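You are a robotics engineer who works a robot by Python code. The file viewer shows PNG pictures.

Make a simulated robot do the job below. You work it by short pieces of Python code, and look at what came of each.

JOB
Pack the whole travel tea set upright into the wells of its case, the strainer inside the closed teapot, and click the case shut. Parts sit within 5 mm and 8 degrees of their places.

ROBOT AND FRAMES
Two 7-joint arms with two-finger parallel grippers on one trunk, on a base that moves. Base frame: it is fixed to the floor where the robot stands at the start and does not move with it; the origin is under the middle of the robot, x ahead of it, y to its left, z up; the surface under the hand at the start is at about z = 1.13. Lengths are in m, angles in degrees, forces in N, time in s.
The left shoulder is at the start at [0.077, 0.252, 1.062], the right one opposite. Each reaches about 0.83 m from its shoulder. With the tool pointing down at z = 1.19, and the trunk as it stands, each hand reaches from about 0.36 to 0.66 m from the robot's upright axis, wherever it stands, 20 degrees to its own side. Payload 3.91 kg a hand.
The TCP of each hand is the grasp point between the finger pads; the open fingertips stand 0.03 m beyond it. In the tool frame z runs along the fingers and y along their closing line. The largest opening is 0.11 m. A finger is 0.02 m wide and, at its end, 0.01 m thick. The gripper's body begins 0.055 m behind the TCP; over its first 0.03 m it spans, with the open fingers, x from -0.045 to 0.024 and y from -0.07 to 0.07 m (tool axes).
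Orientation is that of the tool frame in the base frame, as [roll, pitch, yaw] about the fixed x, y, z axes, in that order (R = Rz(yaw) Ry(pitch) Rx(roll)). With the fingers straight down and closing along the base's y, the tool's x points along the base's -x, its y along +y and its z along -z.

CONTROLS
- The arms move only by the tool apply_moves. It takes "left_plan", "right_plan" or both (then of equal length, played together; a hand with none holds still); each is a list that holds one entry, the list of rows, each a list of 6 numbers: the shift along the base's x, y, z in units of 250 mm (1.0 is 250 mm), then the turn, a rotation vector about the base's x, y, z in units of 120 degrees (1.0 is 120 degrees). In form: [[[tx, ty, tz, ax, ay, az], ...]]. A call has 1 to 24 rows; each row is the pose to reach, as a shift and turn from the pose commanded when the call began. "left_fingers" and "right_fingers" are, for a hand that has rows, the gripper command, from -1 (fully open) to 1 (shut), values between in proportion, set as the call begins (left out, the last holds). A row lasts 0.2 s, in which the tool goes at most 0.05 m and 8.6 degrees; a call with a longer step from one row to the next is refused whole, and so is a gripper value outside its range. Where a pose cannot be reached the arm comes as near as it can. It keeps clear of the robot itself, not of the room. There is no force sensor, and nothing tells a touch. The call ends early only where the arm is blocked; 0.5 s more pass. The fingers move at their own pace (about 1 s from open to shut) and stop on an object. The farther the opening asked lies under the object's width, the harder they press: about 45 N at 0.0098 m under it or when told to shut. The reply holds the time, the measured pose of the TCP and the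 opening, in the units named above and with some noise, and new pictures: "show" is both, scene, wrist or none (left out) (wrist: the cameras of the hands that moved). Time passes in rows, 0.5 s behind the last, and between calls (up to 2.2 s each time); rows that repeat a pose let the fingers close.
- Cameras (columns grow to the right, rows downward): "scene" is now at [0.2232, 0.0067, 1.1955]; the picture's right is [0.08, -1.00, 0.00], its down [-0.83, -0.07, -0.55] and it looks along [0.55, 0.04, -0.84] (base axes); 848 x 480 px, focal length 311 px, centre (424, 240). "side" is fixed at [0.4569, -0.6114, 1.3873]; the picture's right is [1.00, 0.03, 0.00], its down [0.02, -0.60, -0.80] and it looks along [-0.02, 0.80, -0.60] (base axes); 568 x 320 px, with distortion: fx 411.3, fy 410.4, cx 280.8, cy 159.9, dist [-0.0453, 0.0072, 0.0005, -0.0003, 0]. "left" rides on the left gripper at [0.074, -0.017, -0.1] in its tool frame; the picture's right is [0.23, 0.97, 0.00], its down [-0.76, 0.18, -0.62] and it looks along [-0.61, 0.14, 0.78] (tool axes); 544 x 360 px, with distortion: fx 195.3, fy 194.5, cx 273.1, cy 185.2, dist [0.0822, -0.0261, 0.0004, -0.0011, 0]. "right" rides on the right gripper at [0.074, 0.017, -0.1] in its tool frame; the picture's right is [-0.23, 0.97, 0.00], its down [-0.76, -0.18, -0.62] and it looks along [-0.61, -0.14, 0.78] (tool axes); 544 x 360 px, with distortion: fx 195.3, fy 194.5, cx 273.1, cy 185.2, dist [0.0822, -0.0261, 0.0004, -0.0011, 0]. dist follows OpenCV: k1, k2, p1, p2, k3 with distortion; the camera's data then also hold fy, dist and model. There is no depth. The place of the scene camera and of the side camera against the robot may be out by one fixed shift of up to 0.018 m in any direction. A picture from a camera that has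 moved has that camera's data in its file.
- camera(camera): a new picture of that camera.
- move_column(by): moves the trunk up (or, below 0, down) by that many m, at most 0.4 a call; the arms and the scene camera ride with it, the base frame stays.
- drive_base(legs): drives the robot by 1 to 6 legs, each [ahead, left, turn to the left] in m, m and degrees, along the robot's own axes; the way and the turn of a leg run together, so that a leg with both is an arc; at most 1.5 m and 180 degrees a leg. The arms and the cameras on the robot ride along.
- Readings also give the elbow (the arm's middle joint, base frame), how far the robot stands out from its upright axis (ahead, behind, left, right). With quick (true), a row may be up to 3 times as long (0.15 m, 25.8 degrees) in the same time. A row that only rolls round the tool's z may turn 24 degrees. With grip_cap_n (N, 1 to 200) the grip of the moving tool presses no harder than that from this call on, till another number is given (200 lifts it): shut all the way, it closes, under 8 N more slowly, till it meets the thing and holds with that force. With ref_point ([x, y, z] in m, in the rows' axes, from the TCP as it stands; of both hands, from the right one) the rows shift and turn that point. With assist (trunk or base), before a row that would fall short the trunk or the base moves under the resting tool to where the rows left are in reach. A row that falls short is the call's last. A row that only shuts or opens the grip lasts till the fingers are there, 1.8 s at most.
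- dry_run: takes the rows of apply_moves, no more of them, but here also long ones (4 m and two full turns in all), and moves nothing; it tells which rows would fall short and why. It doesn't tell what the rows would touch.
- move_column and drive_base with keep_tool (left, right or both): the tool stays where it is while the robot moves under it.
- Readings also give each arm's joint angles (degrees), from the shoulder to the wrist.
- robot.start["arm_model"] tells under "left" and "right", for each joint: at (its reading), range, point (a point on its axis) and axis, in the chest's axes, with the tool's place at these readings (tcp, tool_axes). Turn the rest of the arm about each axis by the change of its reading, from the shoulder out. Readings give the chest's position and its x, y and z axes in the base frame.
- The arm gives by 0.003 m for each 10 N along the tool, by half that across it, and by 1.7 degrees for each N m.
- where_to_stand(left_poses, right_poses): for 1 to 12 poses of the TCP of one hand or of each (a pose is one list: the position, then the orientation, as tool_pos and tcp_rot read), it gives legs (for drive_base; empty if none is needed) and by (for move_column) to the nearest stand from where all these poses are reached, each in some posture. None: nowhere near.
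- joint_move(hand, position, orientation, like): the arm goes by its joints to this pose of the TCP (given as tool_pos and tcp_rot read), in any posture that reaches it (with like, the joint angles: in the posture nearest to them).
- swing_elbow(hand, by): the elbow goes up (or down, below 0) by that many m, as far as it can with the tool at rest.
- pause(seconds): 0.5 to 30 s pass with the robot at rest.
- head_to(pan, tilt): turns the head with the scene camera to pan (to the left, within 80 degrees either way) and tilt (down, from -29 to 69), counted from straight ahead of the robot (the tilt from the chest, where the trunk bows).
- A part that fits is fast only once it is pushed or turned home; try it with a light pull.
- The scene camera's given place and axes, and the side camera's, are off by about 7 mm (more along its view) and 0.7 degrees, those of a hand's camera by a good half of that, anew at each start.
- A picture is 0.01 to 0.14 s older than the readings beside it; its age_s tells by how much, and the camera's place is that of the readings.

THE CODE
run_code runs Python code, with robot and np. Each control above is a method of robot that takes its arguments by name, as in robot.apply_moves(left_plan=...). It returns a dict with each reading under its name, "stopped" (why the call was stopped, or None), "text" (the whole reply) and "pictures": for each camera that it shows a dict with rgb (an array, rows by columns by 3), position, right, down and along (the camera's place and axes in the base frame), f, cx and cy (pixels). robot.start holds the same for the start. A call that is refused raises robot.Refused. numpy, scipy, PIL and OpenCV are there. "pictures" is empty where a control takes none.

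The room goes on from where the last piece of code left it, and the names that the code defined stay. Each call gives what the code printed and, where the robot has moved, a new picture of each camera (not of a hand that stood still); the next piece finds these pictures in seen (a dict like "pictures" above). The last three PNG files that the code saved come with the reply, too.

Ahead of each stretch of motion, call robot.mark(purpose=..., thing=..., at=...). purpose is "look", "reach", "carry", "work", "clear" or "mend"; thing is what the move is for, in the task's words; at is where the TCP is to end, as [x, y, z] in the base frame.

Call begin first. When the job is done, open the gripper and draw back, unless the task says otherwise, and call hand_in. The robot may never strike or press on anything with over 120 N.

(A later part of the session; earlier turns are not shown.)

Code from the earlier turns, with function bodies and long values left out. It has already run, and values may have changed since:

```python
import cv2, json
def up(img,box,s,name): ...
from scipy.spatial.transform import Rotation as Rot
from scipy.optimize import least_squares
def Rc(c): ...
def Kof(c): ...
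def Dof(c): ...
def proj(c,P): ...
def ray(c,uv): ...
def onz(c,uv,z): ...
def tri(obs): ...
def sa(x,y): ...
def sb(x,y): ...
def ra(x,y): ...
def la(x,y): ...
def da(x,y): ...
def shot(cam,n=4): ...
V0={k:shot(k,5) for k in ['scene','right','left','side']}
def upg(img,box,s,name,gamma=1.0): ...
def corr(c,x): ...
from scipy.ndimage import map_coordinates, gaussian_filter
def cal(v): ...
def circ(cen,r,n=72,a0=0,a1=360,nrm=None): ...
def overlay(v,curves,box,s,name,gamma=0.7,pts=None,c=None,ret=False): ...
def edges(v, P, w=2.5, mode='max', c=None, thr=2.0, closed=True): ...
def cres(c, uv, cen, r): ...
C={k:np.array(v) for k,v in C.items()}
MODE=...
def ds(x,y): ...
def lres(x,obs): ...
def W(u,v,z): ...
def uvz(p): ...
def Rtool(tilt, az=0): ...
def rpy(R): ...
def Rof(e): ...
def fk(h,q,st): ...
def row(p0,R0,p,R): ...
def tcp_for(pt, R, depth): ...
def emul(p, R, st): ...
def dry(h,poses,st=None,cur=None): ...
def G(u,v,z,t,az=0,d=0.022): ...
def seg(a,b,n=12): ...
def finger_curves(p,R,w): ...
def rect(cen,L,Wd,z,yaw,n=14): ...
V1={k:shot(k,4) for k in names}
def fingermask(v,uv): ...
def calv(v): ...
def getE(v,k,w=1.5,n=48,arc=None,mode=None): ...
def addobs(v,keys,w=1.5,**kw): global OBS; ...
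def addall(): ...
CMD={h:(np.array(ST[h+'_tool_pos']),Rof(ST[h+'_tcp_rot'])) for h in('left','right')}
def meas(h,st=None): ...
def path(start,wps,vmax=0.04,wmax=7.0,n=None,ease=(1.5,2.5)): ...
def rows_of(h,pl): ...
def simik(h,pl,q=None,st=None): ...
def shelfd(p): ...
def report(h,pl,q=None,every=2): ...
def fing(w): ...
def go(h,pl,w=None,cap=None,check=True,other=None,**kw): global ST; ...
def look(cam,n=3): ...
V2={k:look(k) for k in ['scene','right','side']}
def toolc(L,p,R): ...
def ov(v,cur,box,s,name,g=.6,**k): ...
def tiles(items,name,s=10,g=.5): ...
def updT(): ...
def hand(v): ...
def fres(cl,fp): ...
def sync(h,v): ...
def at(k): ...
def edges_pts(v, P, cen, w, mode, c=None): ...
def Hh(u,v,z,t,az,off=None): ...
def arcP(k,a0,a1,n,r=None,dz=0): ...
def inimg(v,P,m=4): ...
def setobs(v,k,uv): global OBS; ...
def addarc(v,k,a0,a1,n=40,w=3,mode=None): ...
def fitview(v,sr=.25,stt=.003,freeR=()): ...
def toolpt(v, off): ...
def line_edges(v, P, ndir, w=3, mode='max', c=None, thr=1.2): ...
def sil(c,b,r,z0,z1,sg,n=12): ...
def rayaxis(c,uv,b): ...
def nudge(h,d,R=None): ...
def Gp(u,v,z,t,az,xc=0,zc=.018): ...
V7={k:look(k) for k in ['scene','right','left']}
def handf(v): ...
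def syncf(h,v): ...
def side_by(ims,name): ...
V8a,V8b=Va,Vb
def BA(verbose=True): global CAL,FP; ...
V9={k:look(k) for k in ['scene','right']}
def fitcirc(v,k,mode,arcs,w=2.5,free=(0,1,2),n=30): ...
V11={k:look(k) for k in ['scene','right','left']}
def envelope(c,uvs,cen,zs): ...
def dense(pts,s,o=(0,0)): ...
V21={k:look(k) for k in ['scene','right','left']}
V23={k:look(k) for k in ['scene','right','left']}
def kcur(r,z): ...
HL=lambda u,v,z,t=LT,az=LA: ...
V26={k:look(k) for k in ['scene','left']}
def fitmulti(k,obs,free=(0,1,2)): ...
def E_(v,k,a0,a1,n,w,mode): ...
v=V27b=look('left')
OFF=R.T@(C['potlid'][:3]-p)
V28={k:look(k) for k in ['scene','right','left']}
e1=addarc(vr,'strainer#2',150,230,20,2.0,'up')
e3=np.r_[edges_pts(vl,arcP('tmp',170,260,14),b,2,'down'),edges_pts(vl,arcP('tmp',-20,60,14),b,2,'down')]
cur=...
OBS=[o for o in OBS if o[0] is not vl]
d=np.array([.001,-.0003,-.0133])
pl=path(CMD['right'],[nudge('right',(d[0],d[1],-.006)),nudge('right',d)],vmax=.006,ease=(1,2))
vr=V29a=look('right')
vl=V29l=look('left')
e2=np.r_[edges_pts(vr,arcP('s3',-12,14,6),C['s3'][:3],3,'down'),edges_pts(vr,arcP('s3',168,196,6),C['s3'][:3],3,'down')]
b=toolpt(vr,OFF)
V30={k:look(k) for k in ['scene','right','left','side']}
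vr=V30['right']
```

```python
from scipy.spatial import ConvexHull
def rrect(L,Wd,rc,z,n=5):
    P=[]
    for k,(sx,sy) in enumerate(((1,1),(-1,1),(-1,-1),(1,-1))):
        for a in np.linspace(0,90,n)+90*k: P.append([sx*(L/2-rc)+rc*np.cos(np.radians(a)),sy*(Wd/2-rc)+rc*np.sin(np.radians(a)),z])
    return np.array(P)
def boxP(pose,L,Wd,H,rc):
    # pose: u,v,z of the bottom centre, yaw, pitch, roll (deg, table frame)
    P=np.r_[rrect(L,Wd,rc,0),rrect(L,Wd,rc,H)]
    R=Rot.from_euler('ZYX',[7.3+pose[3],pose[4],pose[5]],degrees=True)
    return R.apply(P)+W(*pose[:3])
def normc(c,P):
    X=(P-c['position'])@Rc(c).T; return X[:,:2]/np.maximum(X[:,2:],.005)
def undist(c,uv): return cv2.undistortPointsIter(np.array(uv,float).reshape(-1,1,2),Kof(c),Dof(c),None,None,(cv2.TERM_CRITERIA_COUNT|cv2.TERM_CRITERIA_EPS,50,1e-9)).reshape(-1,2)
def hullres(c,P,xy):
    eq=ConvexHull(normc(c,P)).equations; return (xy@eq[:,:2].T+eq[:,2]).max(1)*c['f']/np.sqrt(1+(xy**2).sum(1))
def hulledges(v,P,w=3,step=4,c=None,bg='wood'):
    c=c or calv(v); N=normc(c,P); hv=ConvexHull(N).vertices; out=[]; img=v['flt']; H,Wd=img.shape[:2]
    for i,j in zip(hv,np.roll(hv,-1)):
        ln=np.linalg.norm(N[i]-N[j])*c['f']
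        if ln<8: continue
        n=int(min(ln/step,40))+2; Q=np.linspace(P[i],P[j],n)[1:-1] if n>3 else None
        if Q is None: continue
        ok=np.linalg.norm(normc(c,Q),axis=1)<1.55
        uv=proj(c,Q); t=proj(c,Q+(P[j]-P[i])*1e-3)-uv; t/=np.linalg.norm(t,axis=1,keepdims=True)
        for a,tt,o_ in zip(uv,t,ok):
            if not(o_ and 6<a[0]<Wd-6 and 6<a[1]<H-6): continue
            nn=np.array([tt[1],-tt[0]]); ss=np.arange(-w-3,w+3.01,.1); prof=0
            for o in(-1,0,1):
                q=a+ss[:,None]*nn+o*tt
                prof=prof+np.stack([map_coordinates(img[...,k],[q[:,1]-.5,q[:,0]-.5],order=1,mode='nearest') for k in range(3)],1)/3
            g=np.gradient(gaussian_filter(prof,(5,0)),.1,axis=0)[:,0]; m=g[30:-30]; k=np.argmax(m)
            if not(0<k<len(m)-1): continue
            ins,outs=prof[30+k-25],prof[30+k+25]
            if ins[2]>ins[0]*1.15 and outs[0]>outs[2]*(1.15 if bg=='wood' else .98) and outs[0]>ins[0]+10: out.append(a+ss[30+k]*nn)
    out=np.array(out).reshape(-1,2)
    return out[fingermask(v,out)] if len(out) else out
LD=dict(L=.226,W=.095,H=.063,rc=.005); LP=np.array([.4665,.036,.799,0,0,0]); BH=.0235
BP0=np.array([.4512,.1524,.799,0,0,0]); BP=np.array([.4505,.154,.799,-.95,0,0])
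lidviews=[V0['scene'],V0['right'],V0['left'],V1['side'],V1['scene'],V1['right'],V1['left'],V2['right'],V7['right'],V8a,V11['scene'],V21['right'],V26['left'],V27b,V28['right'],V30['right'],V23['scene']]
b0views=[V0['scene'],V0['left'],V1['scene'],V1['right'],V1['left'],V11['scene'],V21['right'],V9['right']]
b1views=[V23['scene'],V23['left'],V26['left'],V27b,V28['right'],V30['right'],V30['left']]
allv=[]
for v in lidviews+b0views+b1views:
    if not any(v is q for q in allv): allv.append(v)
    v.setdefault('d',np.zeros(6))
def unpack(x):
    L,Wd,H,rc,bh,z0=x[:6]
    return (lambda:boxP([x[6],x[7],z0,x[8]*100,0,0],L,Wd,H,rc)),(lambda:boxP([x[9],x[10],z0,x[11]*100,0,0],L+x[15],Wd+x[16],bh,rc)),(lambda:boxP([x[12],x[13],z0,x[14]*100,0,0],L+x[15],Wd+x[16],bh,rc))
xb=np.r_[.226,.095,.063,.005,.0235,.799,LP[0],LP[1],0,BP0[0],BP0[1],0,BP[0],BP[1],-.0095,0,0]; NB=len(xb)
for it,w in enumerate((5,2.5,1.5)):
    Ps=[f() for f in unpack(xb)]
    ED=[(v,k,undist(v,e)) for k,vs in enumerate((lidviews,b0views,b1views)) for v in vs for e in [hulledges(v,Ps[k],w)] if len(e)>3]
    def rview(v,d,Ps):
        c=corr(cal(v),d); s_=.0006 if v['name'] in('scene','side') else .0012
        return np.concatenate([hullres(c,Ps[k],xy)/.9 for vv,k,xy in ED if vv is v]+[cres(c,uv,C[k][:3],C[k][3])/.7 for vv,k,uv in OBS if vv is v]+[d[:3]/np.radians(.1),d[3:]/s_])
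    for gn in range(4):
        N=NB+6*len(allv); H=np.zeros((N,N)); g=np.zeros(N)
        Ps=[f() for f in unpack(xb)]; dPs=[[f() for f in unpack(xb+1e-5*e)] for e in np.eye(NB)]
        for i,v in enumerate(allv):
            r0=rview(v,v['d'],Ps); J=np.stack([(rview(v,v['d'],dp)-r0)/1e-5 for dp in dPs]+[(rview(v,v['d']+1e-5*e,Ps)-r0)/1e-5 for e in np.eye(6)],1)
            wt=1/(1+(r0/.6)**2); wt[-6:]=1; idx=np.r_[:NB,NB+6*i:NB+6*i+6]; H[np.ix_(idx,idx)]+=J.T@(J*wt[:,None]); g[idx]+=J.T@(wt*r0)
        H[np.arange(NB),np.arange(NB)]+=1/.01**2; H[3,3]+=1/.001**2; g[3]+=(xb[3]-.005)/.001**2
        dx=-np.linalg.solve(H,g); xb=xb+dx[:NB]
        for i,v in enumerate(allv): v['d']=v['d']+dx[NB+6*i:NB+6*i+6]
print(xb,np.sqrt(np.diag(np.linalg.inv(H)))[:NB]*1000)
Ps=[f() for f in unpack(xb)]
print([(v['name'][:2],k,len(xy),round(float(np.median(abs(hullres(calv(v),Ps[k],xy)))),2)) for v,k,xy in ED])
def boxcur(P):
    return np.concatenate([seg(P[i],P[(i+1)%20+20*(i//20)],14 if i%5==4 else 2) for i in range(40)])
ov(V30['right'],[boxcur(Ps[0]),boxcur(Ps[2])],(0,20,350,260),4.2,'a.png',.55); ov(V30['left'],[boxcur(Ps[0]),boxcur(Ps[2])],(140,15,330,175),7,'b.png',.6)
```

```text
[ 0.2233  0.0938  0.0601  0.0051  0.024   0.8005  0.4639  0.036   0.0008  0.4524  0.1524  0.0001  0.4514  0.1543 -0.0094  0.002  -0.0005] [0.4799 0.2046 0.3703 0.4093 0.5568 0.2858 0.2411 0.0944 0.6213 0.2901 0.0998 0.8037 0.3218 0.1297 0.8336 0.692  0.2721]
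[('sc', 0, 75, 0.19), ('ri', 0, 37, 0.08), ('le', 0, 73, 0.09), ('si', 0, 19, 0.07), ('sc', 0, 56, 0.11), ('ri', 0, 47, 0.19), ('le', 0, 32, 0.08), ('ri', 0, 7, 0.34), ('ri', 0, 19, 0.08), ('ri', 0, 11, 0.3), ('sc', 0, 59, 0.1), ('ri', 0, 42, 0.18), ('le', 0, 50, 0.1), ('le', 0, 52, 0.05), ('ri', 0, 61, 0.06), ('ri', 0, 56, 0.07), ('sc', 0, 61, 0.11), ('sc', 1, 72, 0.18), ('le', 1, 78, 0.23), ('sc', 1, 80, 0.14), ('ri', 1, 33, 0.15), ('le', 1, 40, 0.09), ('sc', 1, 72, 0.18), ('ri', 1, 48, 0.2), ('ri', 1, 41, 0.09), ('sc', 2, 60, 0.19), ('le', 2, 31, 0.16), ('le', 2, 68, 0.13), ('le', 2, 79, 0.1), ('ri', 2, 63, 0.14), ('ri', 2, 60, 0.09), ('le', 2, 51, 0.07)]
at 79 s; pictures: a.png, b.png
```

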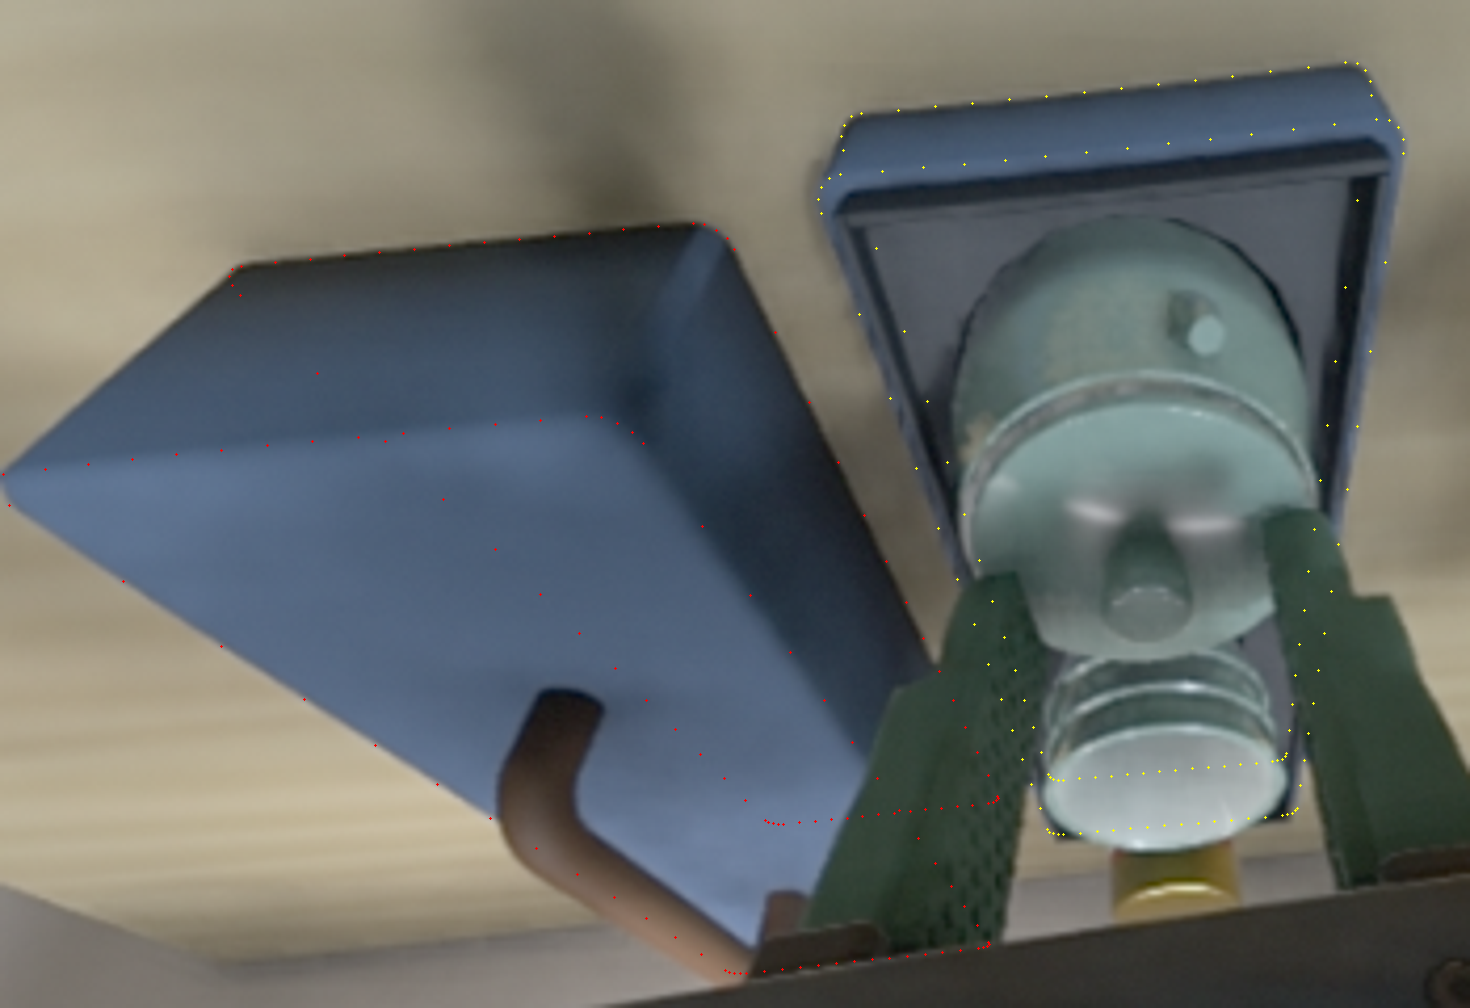

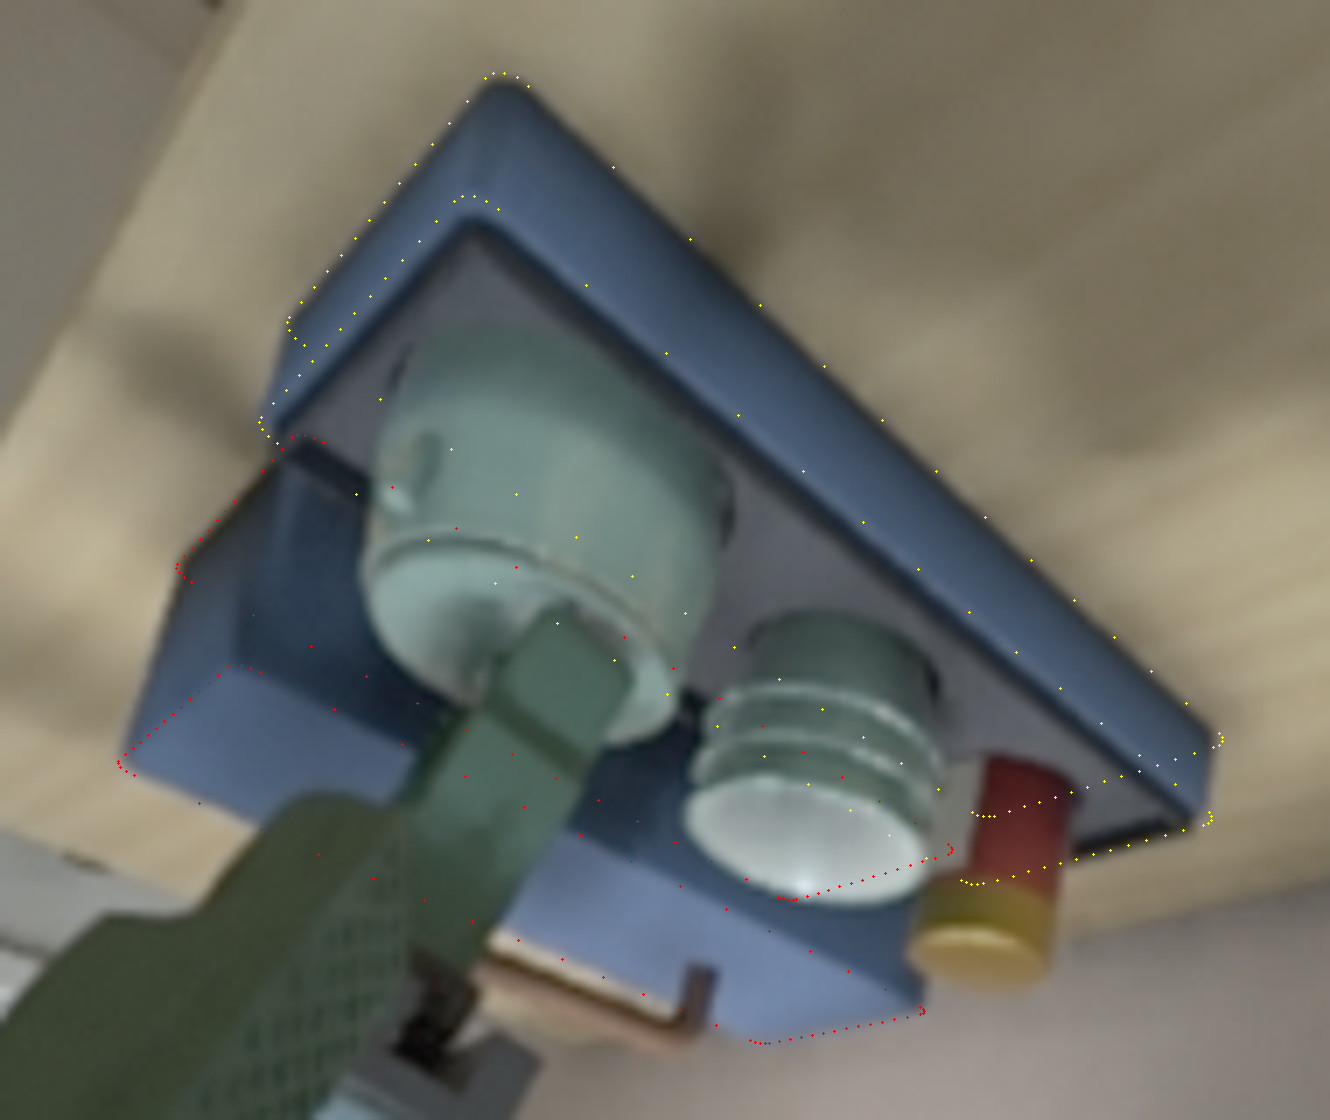

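```python
LD=dict(L=xb[0],W=xb[1],H=xb[2],rc=xb[3]); Z0=xb[5]; BH=xb[4]
LP=np.array([xb[6],xb[7],Z0,xb[8]*100,0,0]); BP=np.array([xb[12]-xb[15]/2,xb[13],Z0,xb[14]*100,0,0]); print(LP,BP)
def handle(pose,hz=.0855,hl=.055,r=.0055):
    R=Rot.from_euler('ZYX',[7.3+pose[3],pose[4],pose[5]],degrees=True); a=np.radians(np.arange(0,360,30)); out=[]
    for x in(-.04,0,.04): out.append(np.c_[x+0*a,r*np.cos(a),hz+r*np.sin(a)])
    for x in(-hl,hl): out.append(np.c_[x+r*np.cos(a),r*np.sin(a),LD['H']+0*a])
    return R.apply(np.concatenate(out))+W(*pose[:3])
hc=[handle(LP)]
side_by([overlay(V9['right'],hc,(0,100,170,250),4.5,'',.5,c=calv(V9['right']),ret=True),overlay(V28['right'],hc,(100,155,220,260),6.4,'',.55,c=calv(V28['right']),ret=True)],'a.png')
side_by([overlay(V0['scene'],hc,(335,170,390,270),8,'',.7,c=calv(V0['scene']),ret=True),overlay(V1['side'],hc,(255,125,325,175),12,'',.6,c=calv(V1['side']),ret=True)],'b.png')
```

```text
[0.4639 0.036  0.8005 0.0791 0.     0.    ] [ 0.4504  0.1543  0.8005 -0.9361  0.      0.    ]
at 79 s; pictures: a.png, b.png
```

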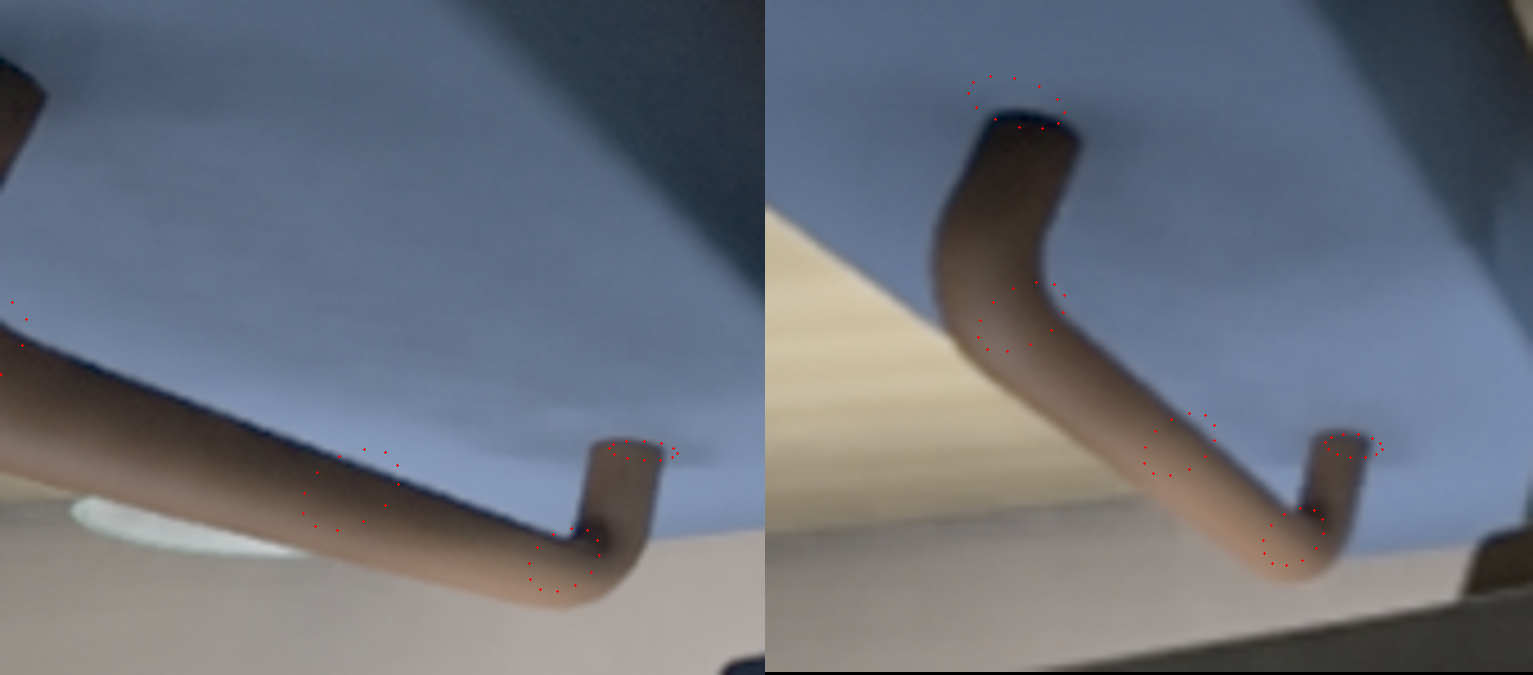

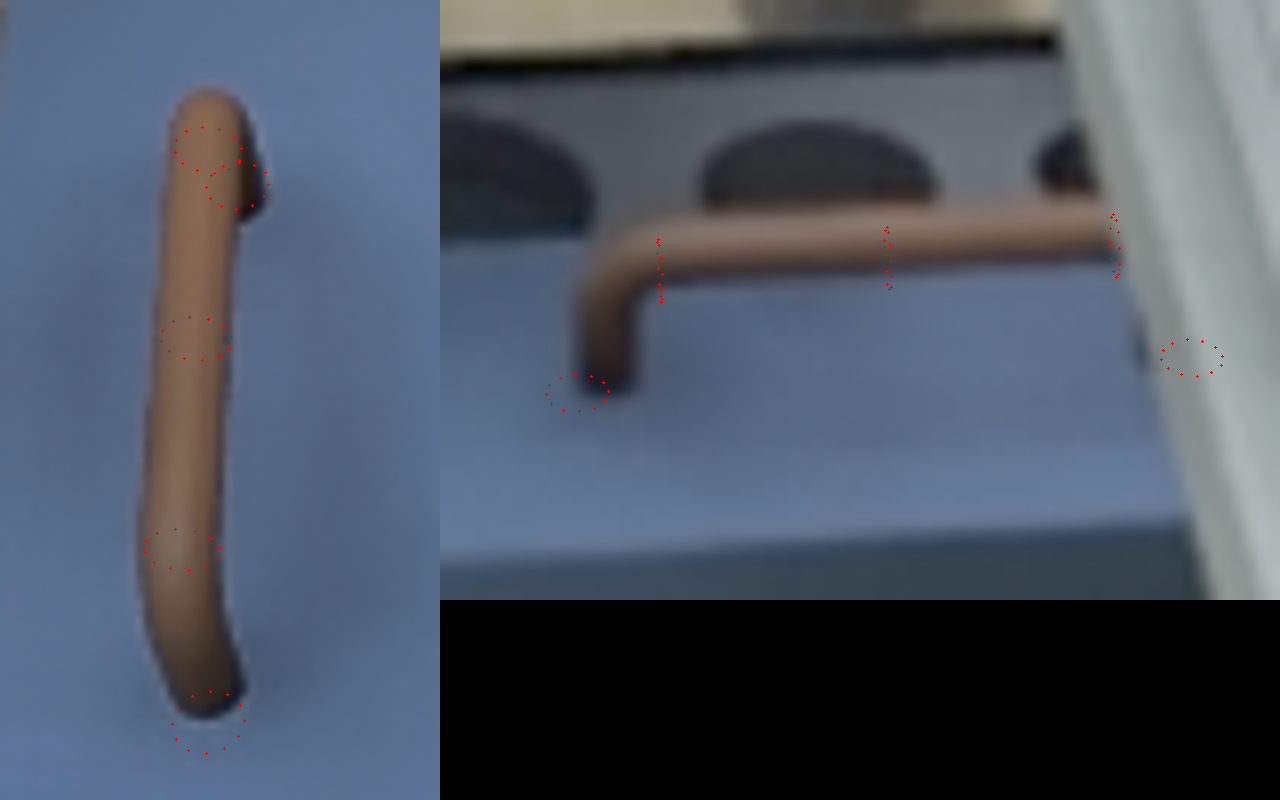

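```python
syncf('right',V30['right']); HZ=.089
g0=uvz(CMD['right'][0]+CMD['right'][1]@[0,0,.014]); print(g0)
hu,hv,hz=LP[0],LP[1],Z0+HZ; HT=38
G2=lambda u,v,z,t=HT,az=LP[3]: Gp(u,v,z,t,az,0,.014)
wr=[G2(g0[0],g0[1]-.002,g0[2]+.02,16,8),G2(.40,.10,.932,26,4),G2(.432,.042,.925,36,.5),G2(hu-.012,hv,hz+.015),G2(hu,hv,hz)]
pl=path(CMD['right'],wr,vmax=.028,wmax=6,ease=(3,3)); report('right',pl)
robot.mark(purpose='reach',thing='case lid handle',at=[float(x) for x in G2(hu,hv,hz)[0]])
r=go('right',pl)
V31={k:look(k) for k in ['scene','right','left']}
def lidP(pose): return boxP(pose,LD['L'],LD['W'],LD['H'],LD['rc'])
def baseP(pose): return boxP(pose,LD['L'],LD['W']-.0004,BH,LD['rc'])
ov(V31['right'],[handle(LP,HZ,.05,.006),boxcur(lidP(LP))],(60,0,480,260),3.4,'a.png',.6)
upg(V31['scene']['flt'],(300,100,490,270),6,'b.png',.7); upg(V31['left']['flt'],(170,40,320,170),8,'c.png',.65)
```

```text
[0.3832 0.155  0.8872]
0 tcp [0.379 0.154 0.905] wr [0.33  0.147 1.088] el [ 0.31 -0.16  1.07] shelf wr 0.120 fore 0.120 cam [0.28  0.158 0.982] [ 124.   -4.  -87.   87. -104.   91.  -97.] 
2 tcp [0.382 0.141 0.932] wr [0.322 0.134 1.113] el [ 0.31 -0.17  1.09] shelf wr 0.125 fore 0.125 cam [0.279 0.145 1.004] [ 127.   -2.  -86.   91. -104.   93.  -95.] 
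4 tcp [0.395 0.096 0.945] wr [0.31  0.09  1.114] el [ 0.31 -0.22  1.1 ] shelf wr 0.137 fore 0.136 cam [0.283 0.105 1.001] [ 129.    6.  -87.  101. -110.   93.  -89.] 
6 tcp [0.415 0.051 0.94 ] wr [0.308 0.049 1.097] el [ 0.31 -0.26  1.1 ] shelf wr 0.140 fore 0.139 cam [0.297 0.065 0.981] [ 129.   13.  -90.  109. -117.   92.  -86.] 
8 tcp [0.445 0.036 0.913] wr [0.328 0.036 1.063] el [ 0.31 -0.27  1.08] shelf wr 0.130 fore 0.130 cam [0.325 0.053 0.947] [ 127.   15.  -94.  107. -125.   88.  -86.] 
10 tcp [0.455 0.036 0.901] wr [0.338 0.036 1.05 ] el [ 0.31 -0.27  1.08] shelf wr 0.127 fore 0.127 cam [0.335 0.053 0.934] [ 126.   15.  -95.  105. -126.   86.  -87.] 
right t 81.5 stopped None tcp [0.458  0.0339 0.9002] err mm [ 2.7 -2.1 -0.3] rot err [-0.08  0.2   0.16] w 0.0402 q [125.7, 15.1, -95.3, 105.0, -126.0, 85.7, -87.4] elbow [ 0.307 -0.27   1.076]
{"right joints allow a turn about the tool's z of": [290.0, -100.0]}
at 82 s; pictures: scene, right, side, a.png, b.png, c.png
```

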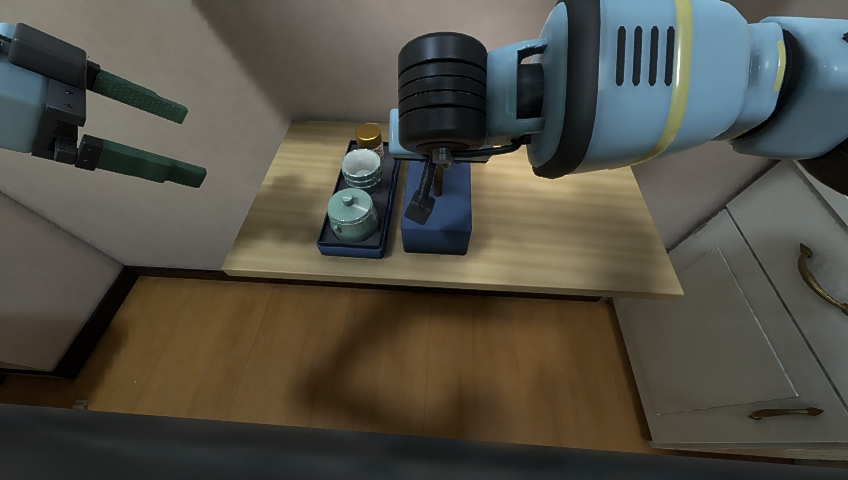

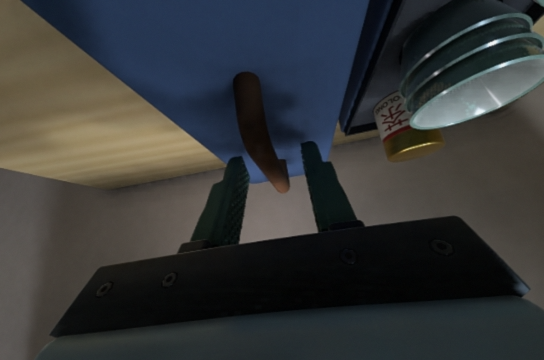

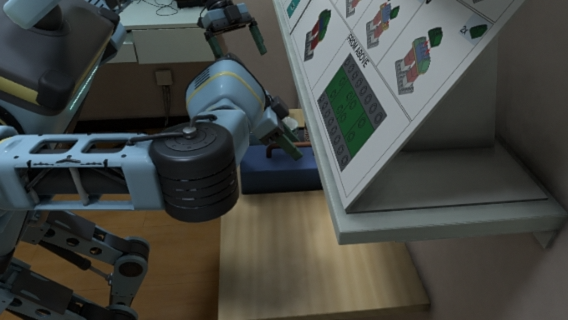

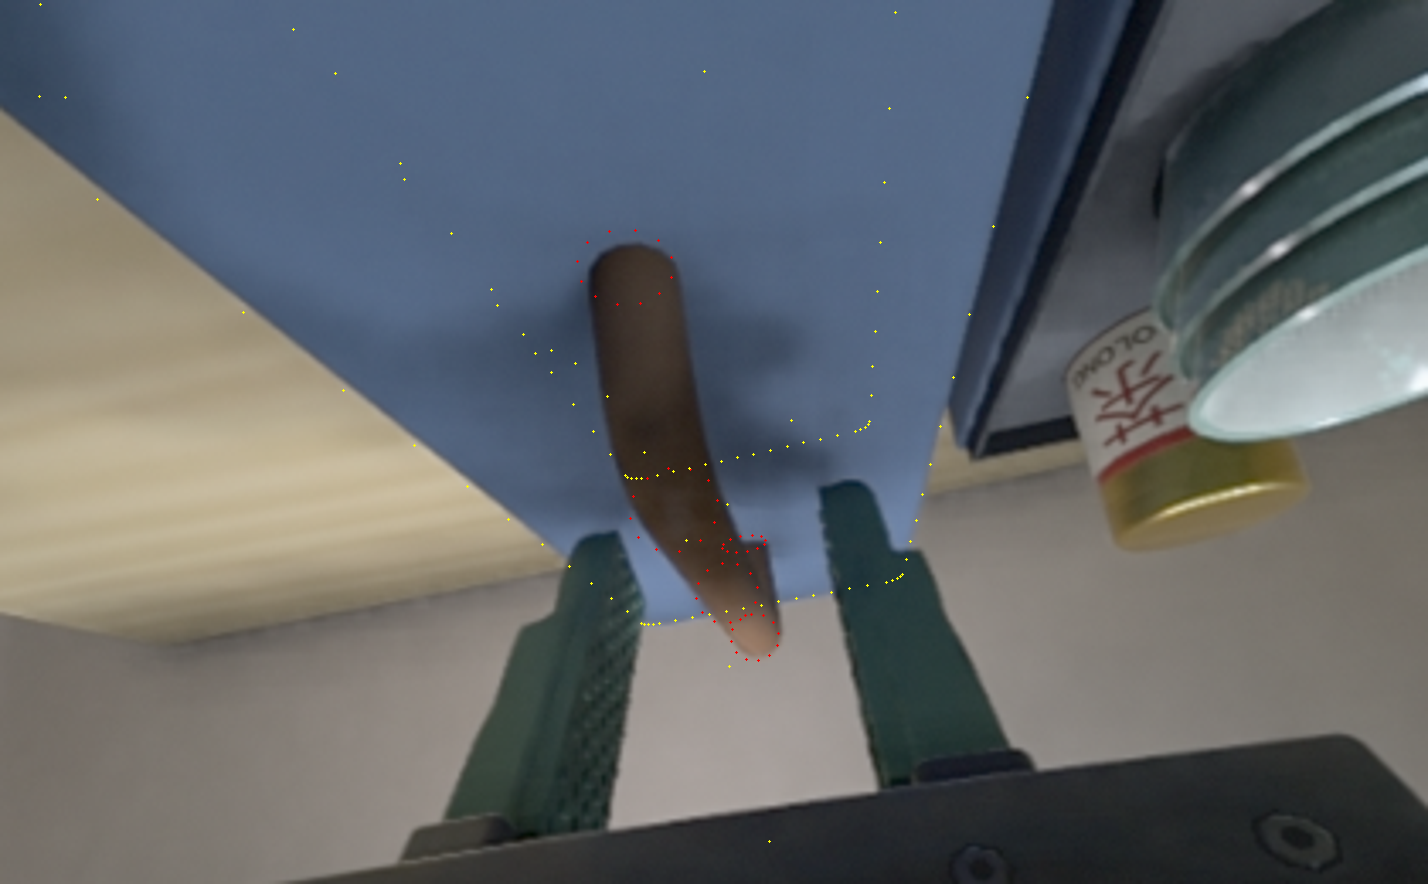

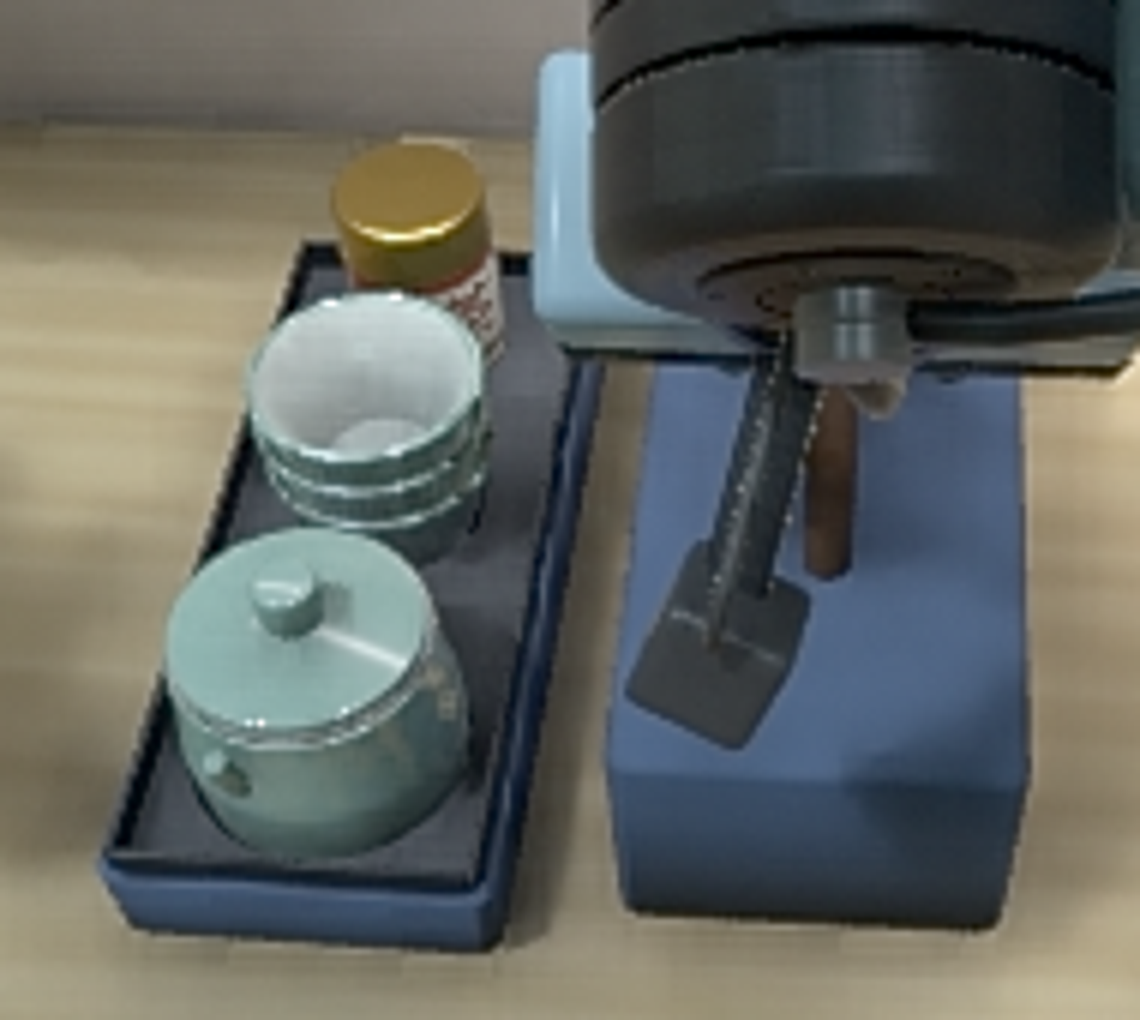

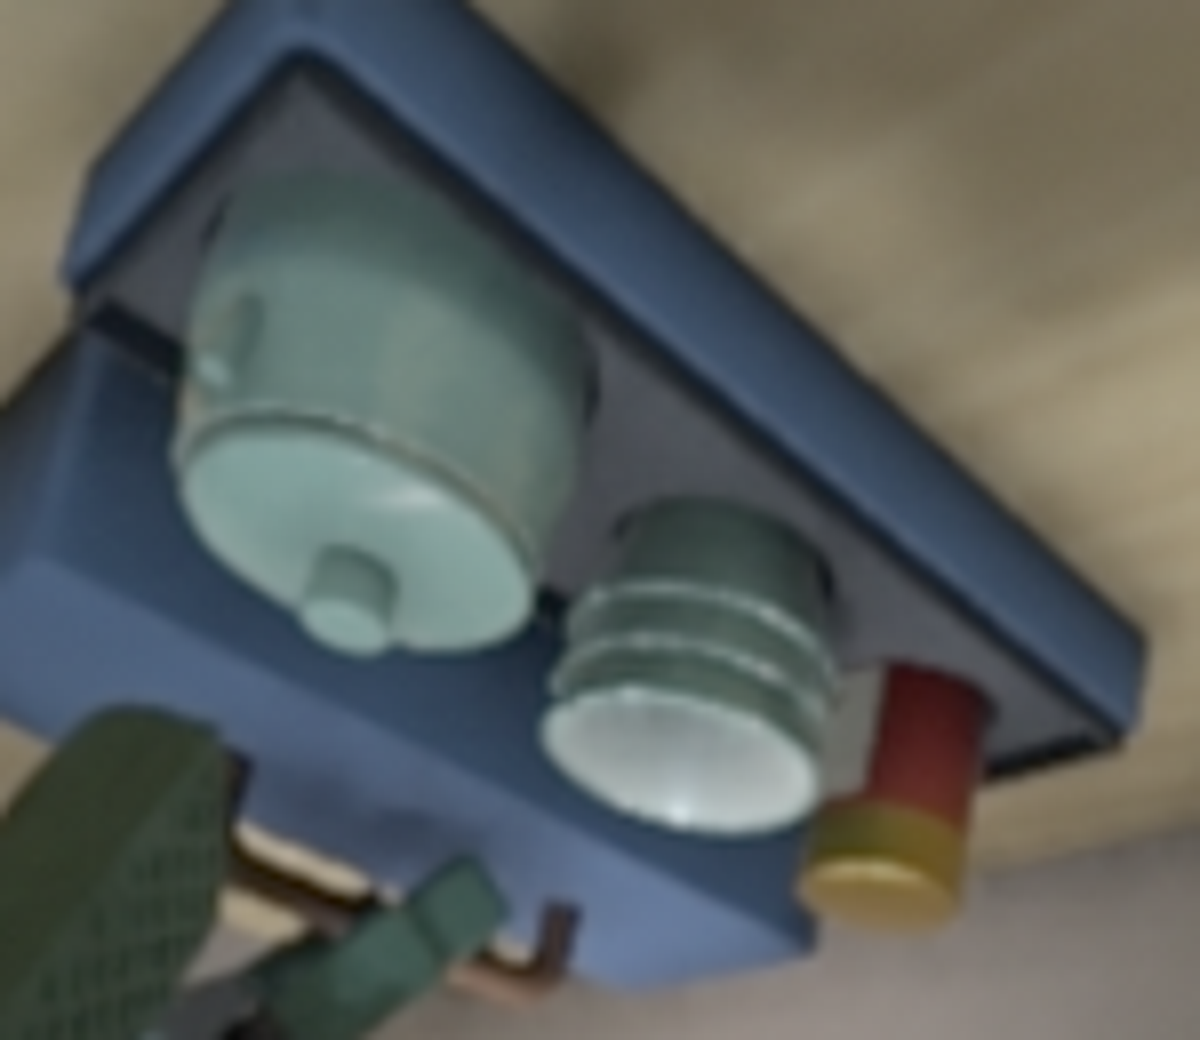

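```python
r=go('right',[CMD['right']],w=0,cap=42,check=False)
V32={k:look(k) for k in ['scene','right','left','side']}
def fitboxes(views,LPi,BPi,free=(0,1,2,3,4,5),fitbase=False,ws=(4,2,1.5),lidsig=(.01,.01,.01,3,3,3),verbose=True,extra=None):
    # joint fit of lid pose (and base pose) with the view deltas; hull of each box against wood
    x=np.r_[LPi,BPi[[0,1,3]]].astype(float); x00=x.copy(); sc=np.array([1,1,1,100,100,100,1,1,100.])
    def Pp(x): return [lidP(x[:6]),baseP([x[6],x[7],BPi[2],x[8],0,0])]
    for v in views: v.setdefault('d',np.zeros(6))
    for w in ws:
        Ps=Pp(x); ED=[]
        for v in views:
            for k in(0,1):
                e=hulledges(v,Ps[k],w,bg='any' if v['name']=='right' else 'wood')
                if len(e):
                    xy=undist(v,e); keep=hullres(calv(v),Ps[1-k],xy)>2.5
                    if k==1: keep&=~farend(v,e,x)
                    if keep.sum()>2: ED.append((v,k,xy[keep],e[keep]))
        def f(y):
            xx=x00+y[:9]*sc; Ps=Pp(xx); r=[]
            cs_=[corr(cal(v),y[9+6*i:15+6*i]) for i,v in enumerate(views)]
            for v,k,xy,e in ED: r.append(hullres(cs_[[q is v for q in views].index(True)],Ps[k],xy)/.5)
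            for i,v in enumerate(views):
                d=y[9+6*i:15+6*i]; r.append(d[:3]/np.radians({'side':.01,'scene':.06}.get(v['name'],.1))); r.append(d[3:]/{'side':1e-4,'scene':.0006}.get(v['name'],.001))
                for vv,k,uv in OBS:
                    if vv is v: r.append(cres(cs_[i],uv,C[k][:3],C[k][3])/.7)
            sg=np.array([lidsig[j] if j in free else lidsig[j]*1e-3 for j in range(6)]+([.003,.003,1] if fitbase else [1e-5,1e-5,1e-3]))
            r.append(y[:9]*sc/sg); return np.concatenate(r)
        y0=np.r_[(x-x00)/sc,np.concatenate([v['d'] for v in views])]
        s=least_squares(f,y0,loss='soft_l1',x_scale=.001,max_nfev=15,diff_step=None)
        x=x00+s.x[:9]*sc
        for i,v in enumerate(views): v['d']=s.x[9+6*i:15+6*i]
    sd_=np.sqrt(np.diag(np.linalg.inv(s.jac.T@s.jac)))[:9]*sc
    Ps=Pp(x); BPo=np.array([x[6],x[7],BPi[2],x[8],0,0])
    if verbose: print('lid',x[:6],'base',x[6:],'\nsd',sd_,[(v['name'][:2],k,len(xy),round(float(np.median(abs(hullres(calv(v),Ps[k],xy)))),2)) for v,k,xy,e in ED])
    return x[:6],BPo,ED
def farend(v,e,x): return uvz(onz(calv(v),e,Z0+BH))[:,0]>x[6]+LD['L']/2-.004 if v['name']!='left' else np.zeros(len(e),bool)
def showfit(v,LPx,BPx,ED,box,s,g=.6):
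    pts=[e for vv,k,xy,e in ED if vv is v]
    return overlay(v,[boxcur(lidP(LPx)),boxcur(baseP(BPx))],box,s,'',g,c=calv(v),ret=True,pts=np.concatenate(pts) if pts else None)
v=V32['right']; addarc(v,'s3',0,355,72,5); V32['left']['d']=V30['left']['d'].copy()
LP1,BP1,ED=fitboxes([V32[k] for k in('scene','right','left','side')],LP,BP,free=(0,1,3))
p,R=handf(V32['right']); print('hand-cmd',uvz(p-CMD['right'][0])*1000,'bar in tool',R.T@(W(LP1[0],LP1[1],Z0+HZ)-p))
showfit(V32['right'],LP1,BP1,ED,(0,0,544,240),2.8).save('a.png')
```

```text
right t 82.3 stopped None tcp [0.458  0.0338 0.9003] err mm [ 2.7 -2.2 -0.2] rot err [-0.16  0.1  -0.  ] w 0.0105 q [125.7, 15.2, -95.3, 105.1, -126.0, 85.7, -87.3] elbow [ 0.307 -0.27   1.076]
{"right joints allow a turn about the tool's z of": [290.0, -100.0]}
lid [0.4638 0.0347 0.8005 0.3946 0.     0.    ] base [ 0.4504  0.1543 -0.9361] 
sd [0.0002 0.0002 0.     0.1072 0.003  0.003  0.     0.     0.001 ] [('sc', 0, 49, 0.1), ('sc', 1, 56, 0.1), ('ri', 0, 43, 0.1), ('le', 0, 22, 0.14), ('le', 1, 51, 0.0), ('si', 0, 16, 0.1)]
hand-cmd [ 1.4713 -0.6276 -0.8691] bar in tool [ 0.0007 -0.0007  0.0123]
at 82 s; pictures: scene, right, side, a.png
```

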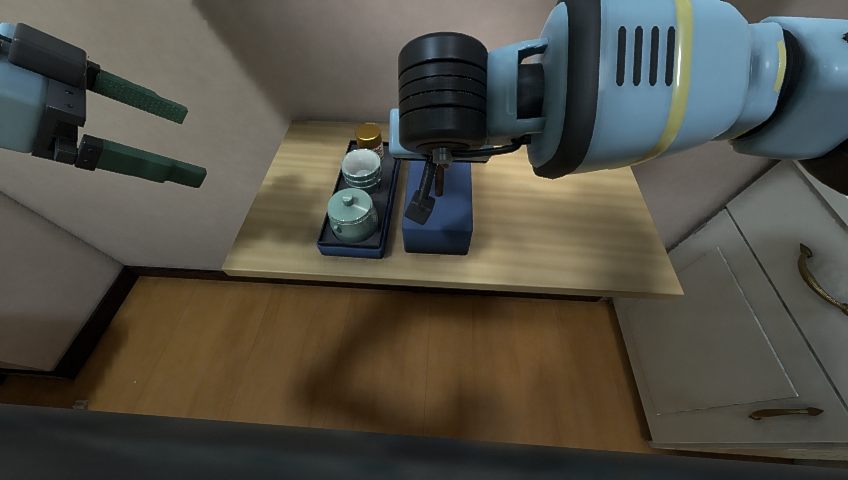

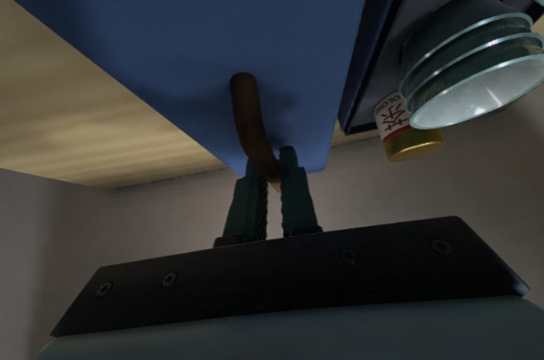

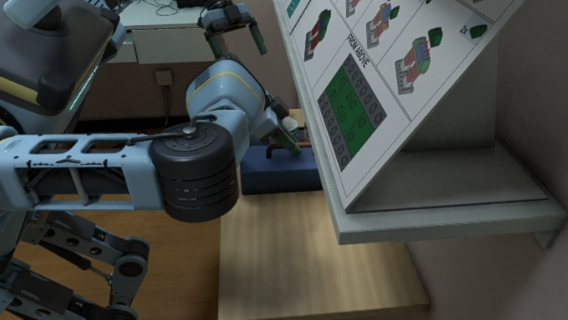

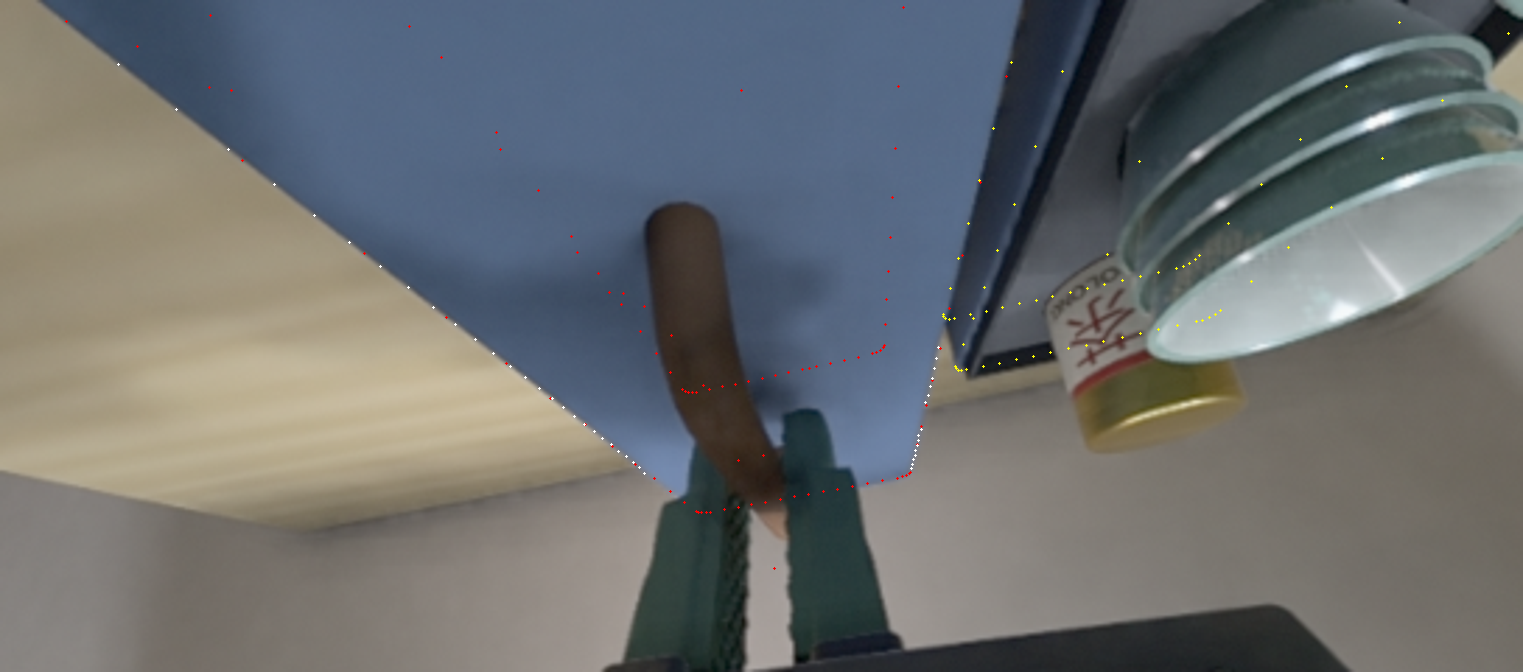

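```python
def lidT(pose): return W(*pose[:3]),Rot.from_euler('ZYX',[7.3+pose[3],pose[4],pose[5]],degrees=True).as_matrix()
def setrel(pose):
    global REL
    t,Rl=lidT(pose); p,R=CMD['right']; REL=(Rl.T@(p-t),Rl.T@R)
def LH(u,v,z,yaw,pitch=0,roll=0):
    t,Rl=lidT([u,v,z,yaw,pitch,roll]); return t+Rl@REL[0],Rl@REL[1]
setrel(LP1); bu,bv,by=BP[0],BP[1],BP[3]
wr=[LH(LP1[0]-.002,LP1[1],.825,LP1[3]),LH(.456,.04,.872,.2),LH(.451,.062,.895,0),LH(bu,.12,.898,-.6),LH(bu,bv-.003,.893,by),LH(bu,bv,.88,by),LH(bu,bv,.838,by)]
pl=path(CMD['right'],wr,vmax=.02,ease=(3,4)); print(len(pl)); report('right',pl)
print('block to shelf',min(shelfd(p+R@[-.047,0,z]) for p,R in pl for z in(-.055,-.09,-.125)))
robot.mark(purpose='carry',thing='case lid',at=[float(x) for x in LH(bu,bv,.824,by)[0]])
r=go('right',pl)
V33={k:look(k) for k in ['scene','right','left','side']}
V33['left']['d']=V32['left']['d'].copy()
LPx=np.array([bu,bv,.838,by,0,0])
side_by([showfit(V33['left'],LPx,BP,[],(140,15,340,190),4.5),showfit(V33['scene'],LPx,BP,[],(295,110,420,270),4.9)],'a.png')
showfit(V33['right'],LPx,BP,[],(0,0,544,240),2.8).save('b.png')
```

```text
17
0 tcp [0.455 0.036 0.904] wr [0.338 0.036 1.053] el [ 0.31 -0.27  1.08] shelf wr 0.126 fore 0.126 cam [0.335 0.053 0.937] [ 126.   15.  -95.  105. -126.   86.  -87.] 
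2 tcp [0.453 0.036 0.928] wr [0.336 0.036 1.078] el [ 0.31 -0.27  1.09] shelf wr 0.117 fore 0.117 cam [0.333 0.053 0.962] [ 128.   15.  -93.  105. -123.   88.  -88.] 
4 tcp [0.449 0.04  0.965] wr [0.332 0.04  1.115] el [ 0.31 -0.27  1.11] shelf wr 0.115 fore 0.115 cam [0.329 0.057 0.998] [ 131.   14.  -90.  105. -119.   90.  -89.] 
6 tcp [0.443 0.06  0.994] wr [0.326 0.061 1.144] el [ 0.31 -0.25  1.13] shelf wr 0.121 fore 0.121 cam [0.323 0.078 1.027] [ 134.   11.  -88.  102. -116.   93.  -90.] 
8 tcp [0.442 0.097 0.998] wr [0.325 0.099 1.147] el [ 0.31 -0.21  1.13] shelf wr 0.122 fore 0.122 cam [0.322 0.116 1.031] [ 134.    4.  -88.   96. -116.   93.  -89.] 
10 tcp [0.442 0.134 0.997] wr [0.325 0.137 1.147] el [ 0.3  -0.17  1.13] shelf wr 0.122 fore 0.122 cam [0.322 0.154 1.031] [ 135.   -2.  -88.   89. -116.   93.  -89.] 
12 tcp [0.442 0.156 0.975] wr [0.325 0.158 1.125] el [ 0.3  -0.15  1.12] shelf wr 0.122 fore 0.122 cam [0.322 0.175 1.009] [ 133.   -6.  -90.   85. -118.   92.  -88.] 
14 tcp [0.442 0.156 0.947] wr [0.325 0.158 1.097] el [ 0.3  -0.15  1.1 ] shelf wr 0.123 fore 0.123 cam [0.322 0.175 0.981] [ 130.   -6.  -92.   86. -120.   90.  -86.] 
16 tcp [0.442 0.156 0.938] wr [0.325 0.158 1.088] el [ 0.31 -0.15  1.1 ] shelf wr 0.125 fore 0.125 cam [0.322 0.175 0.971] [ 130.   -6.  -93.   86. -121.   90.  -86.] 
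block to shelf 0.02965854548627373
right t 86.0 stopped None tcp [0.4432 0.1547 0.9383] err mm [ 1.2 -1.   0.3] rot err [-0.32 -0.29  0.2 ] w 0.0105 q [129.9, -5.8, -93.1, 86.2, -120.4, 89.2, -86.0] elbow [ 0.304 -0.151  1.101]
{"right joints allow a turn about the tool's z of": [280.0, -90.0]}
at 86 s; pictures: scene, right, side, a.png, b.png
```

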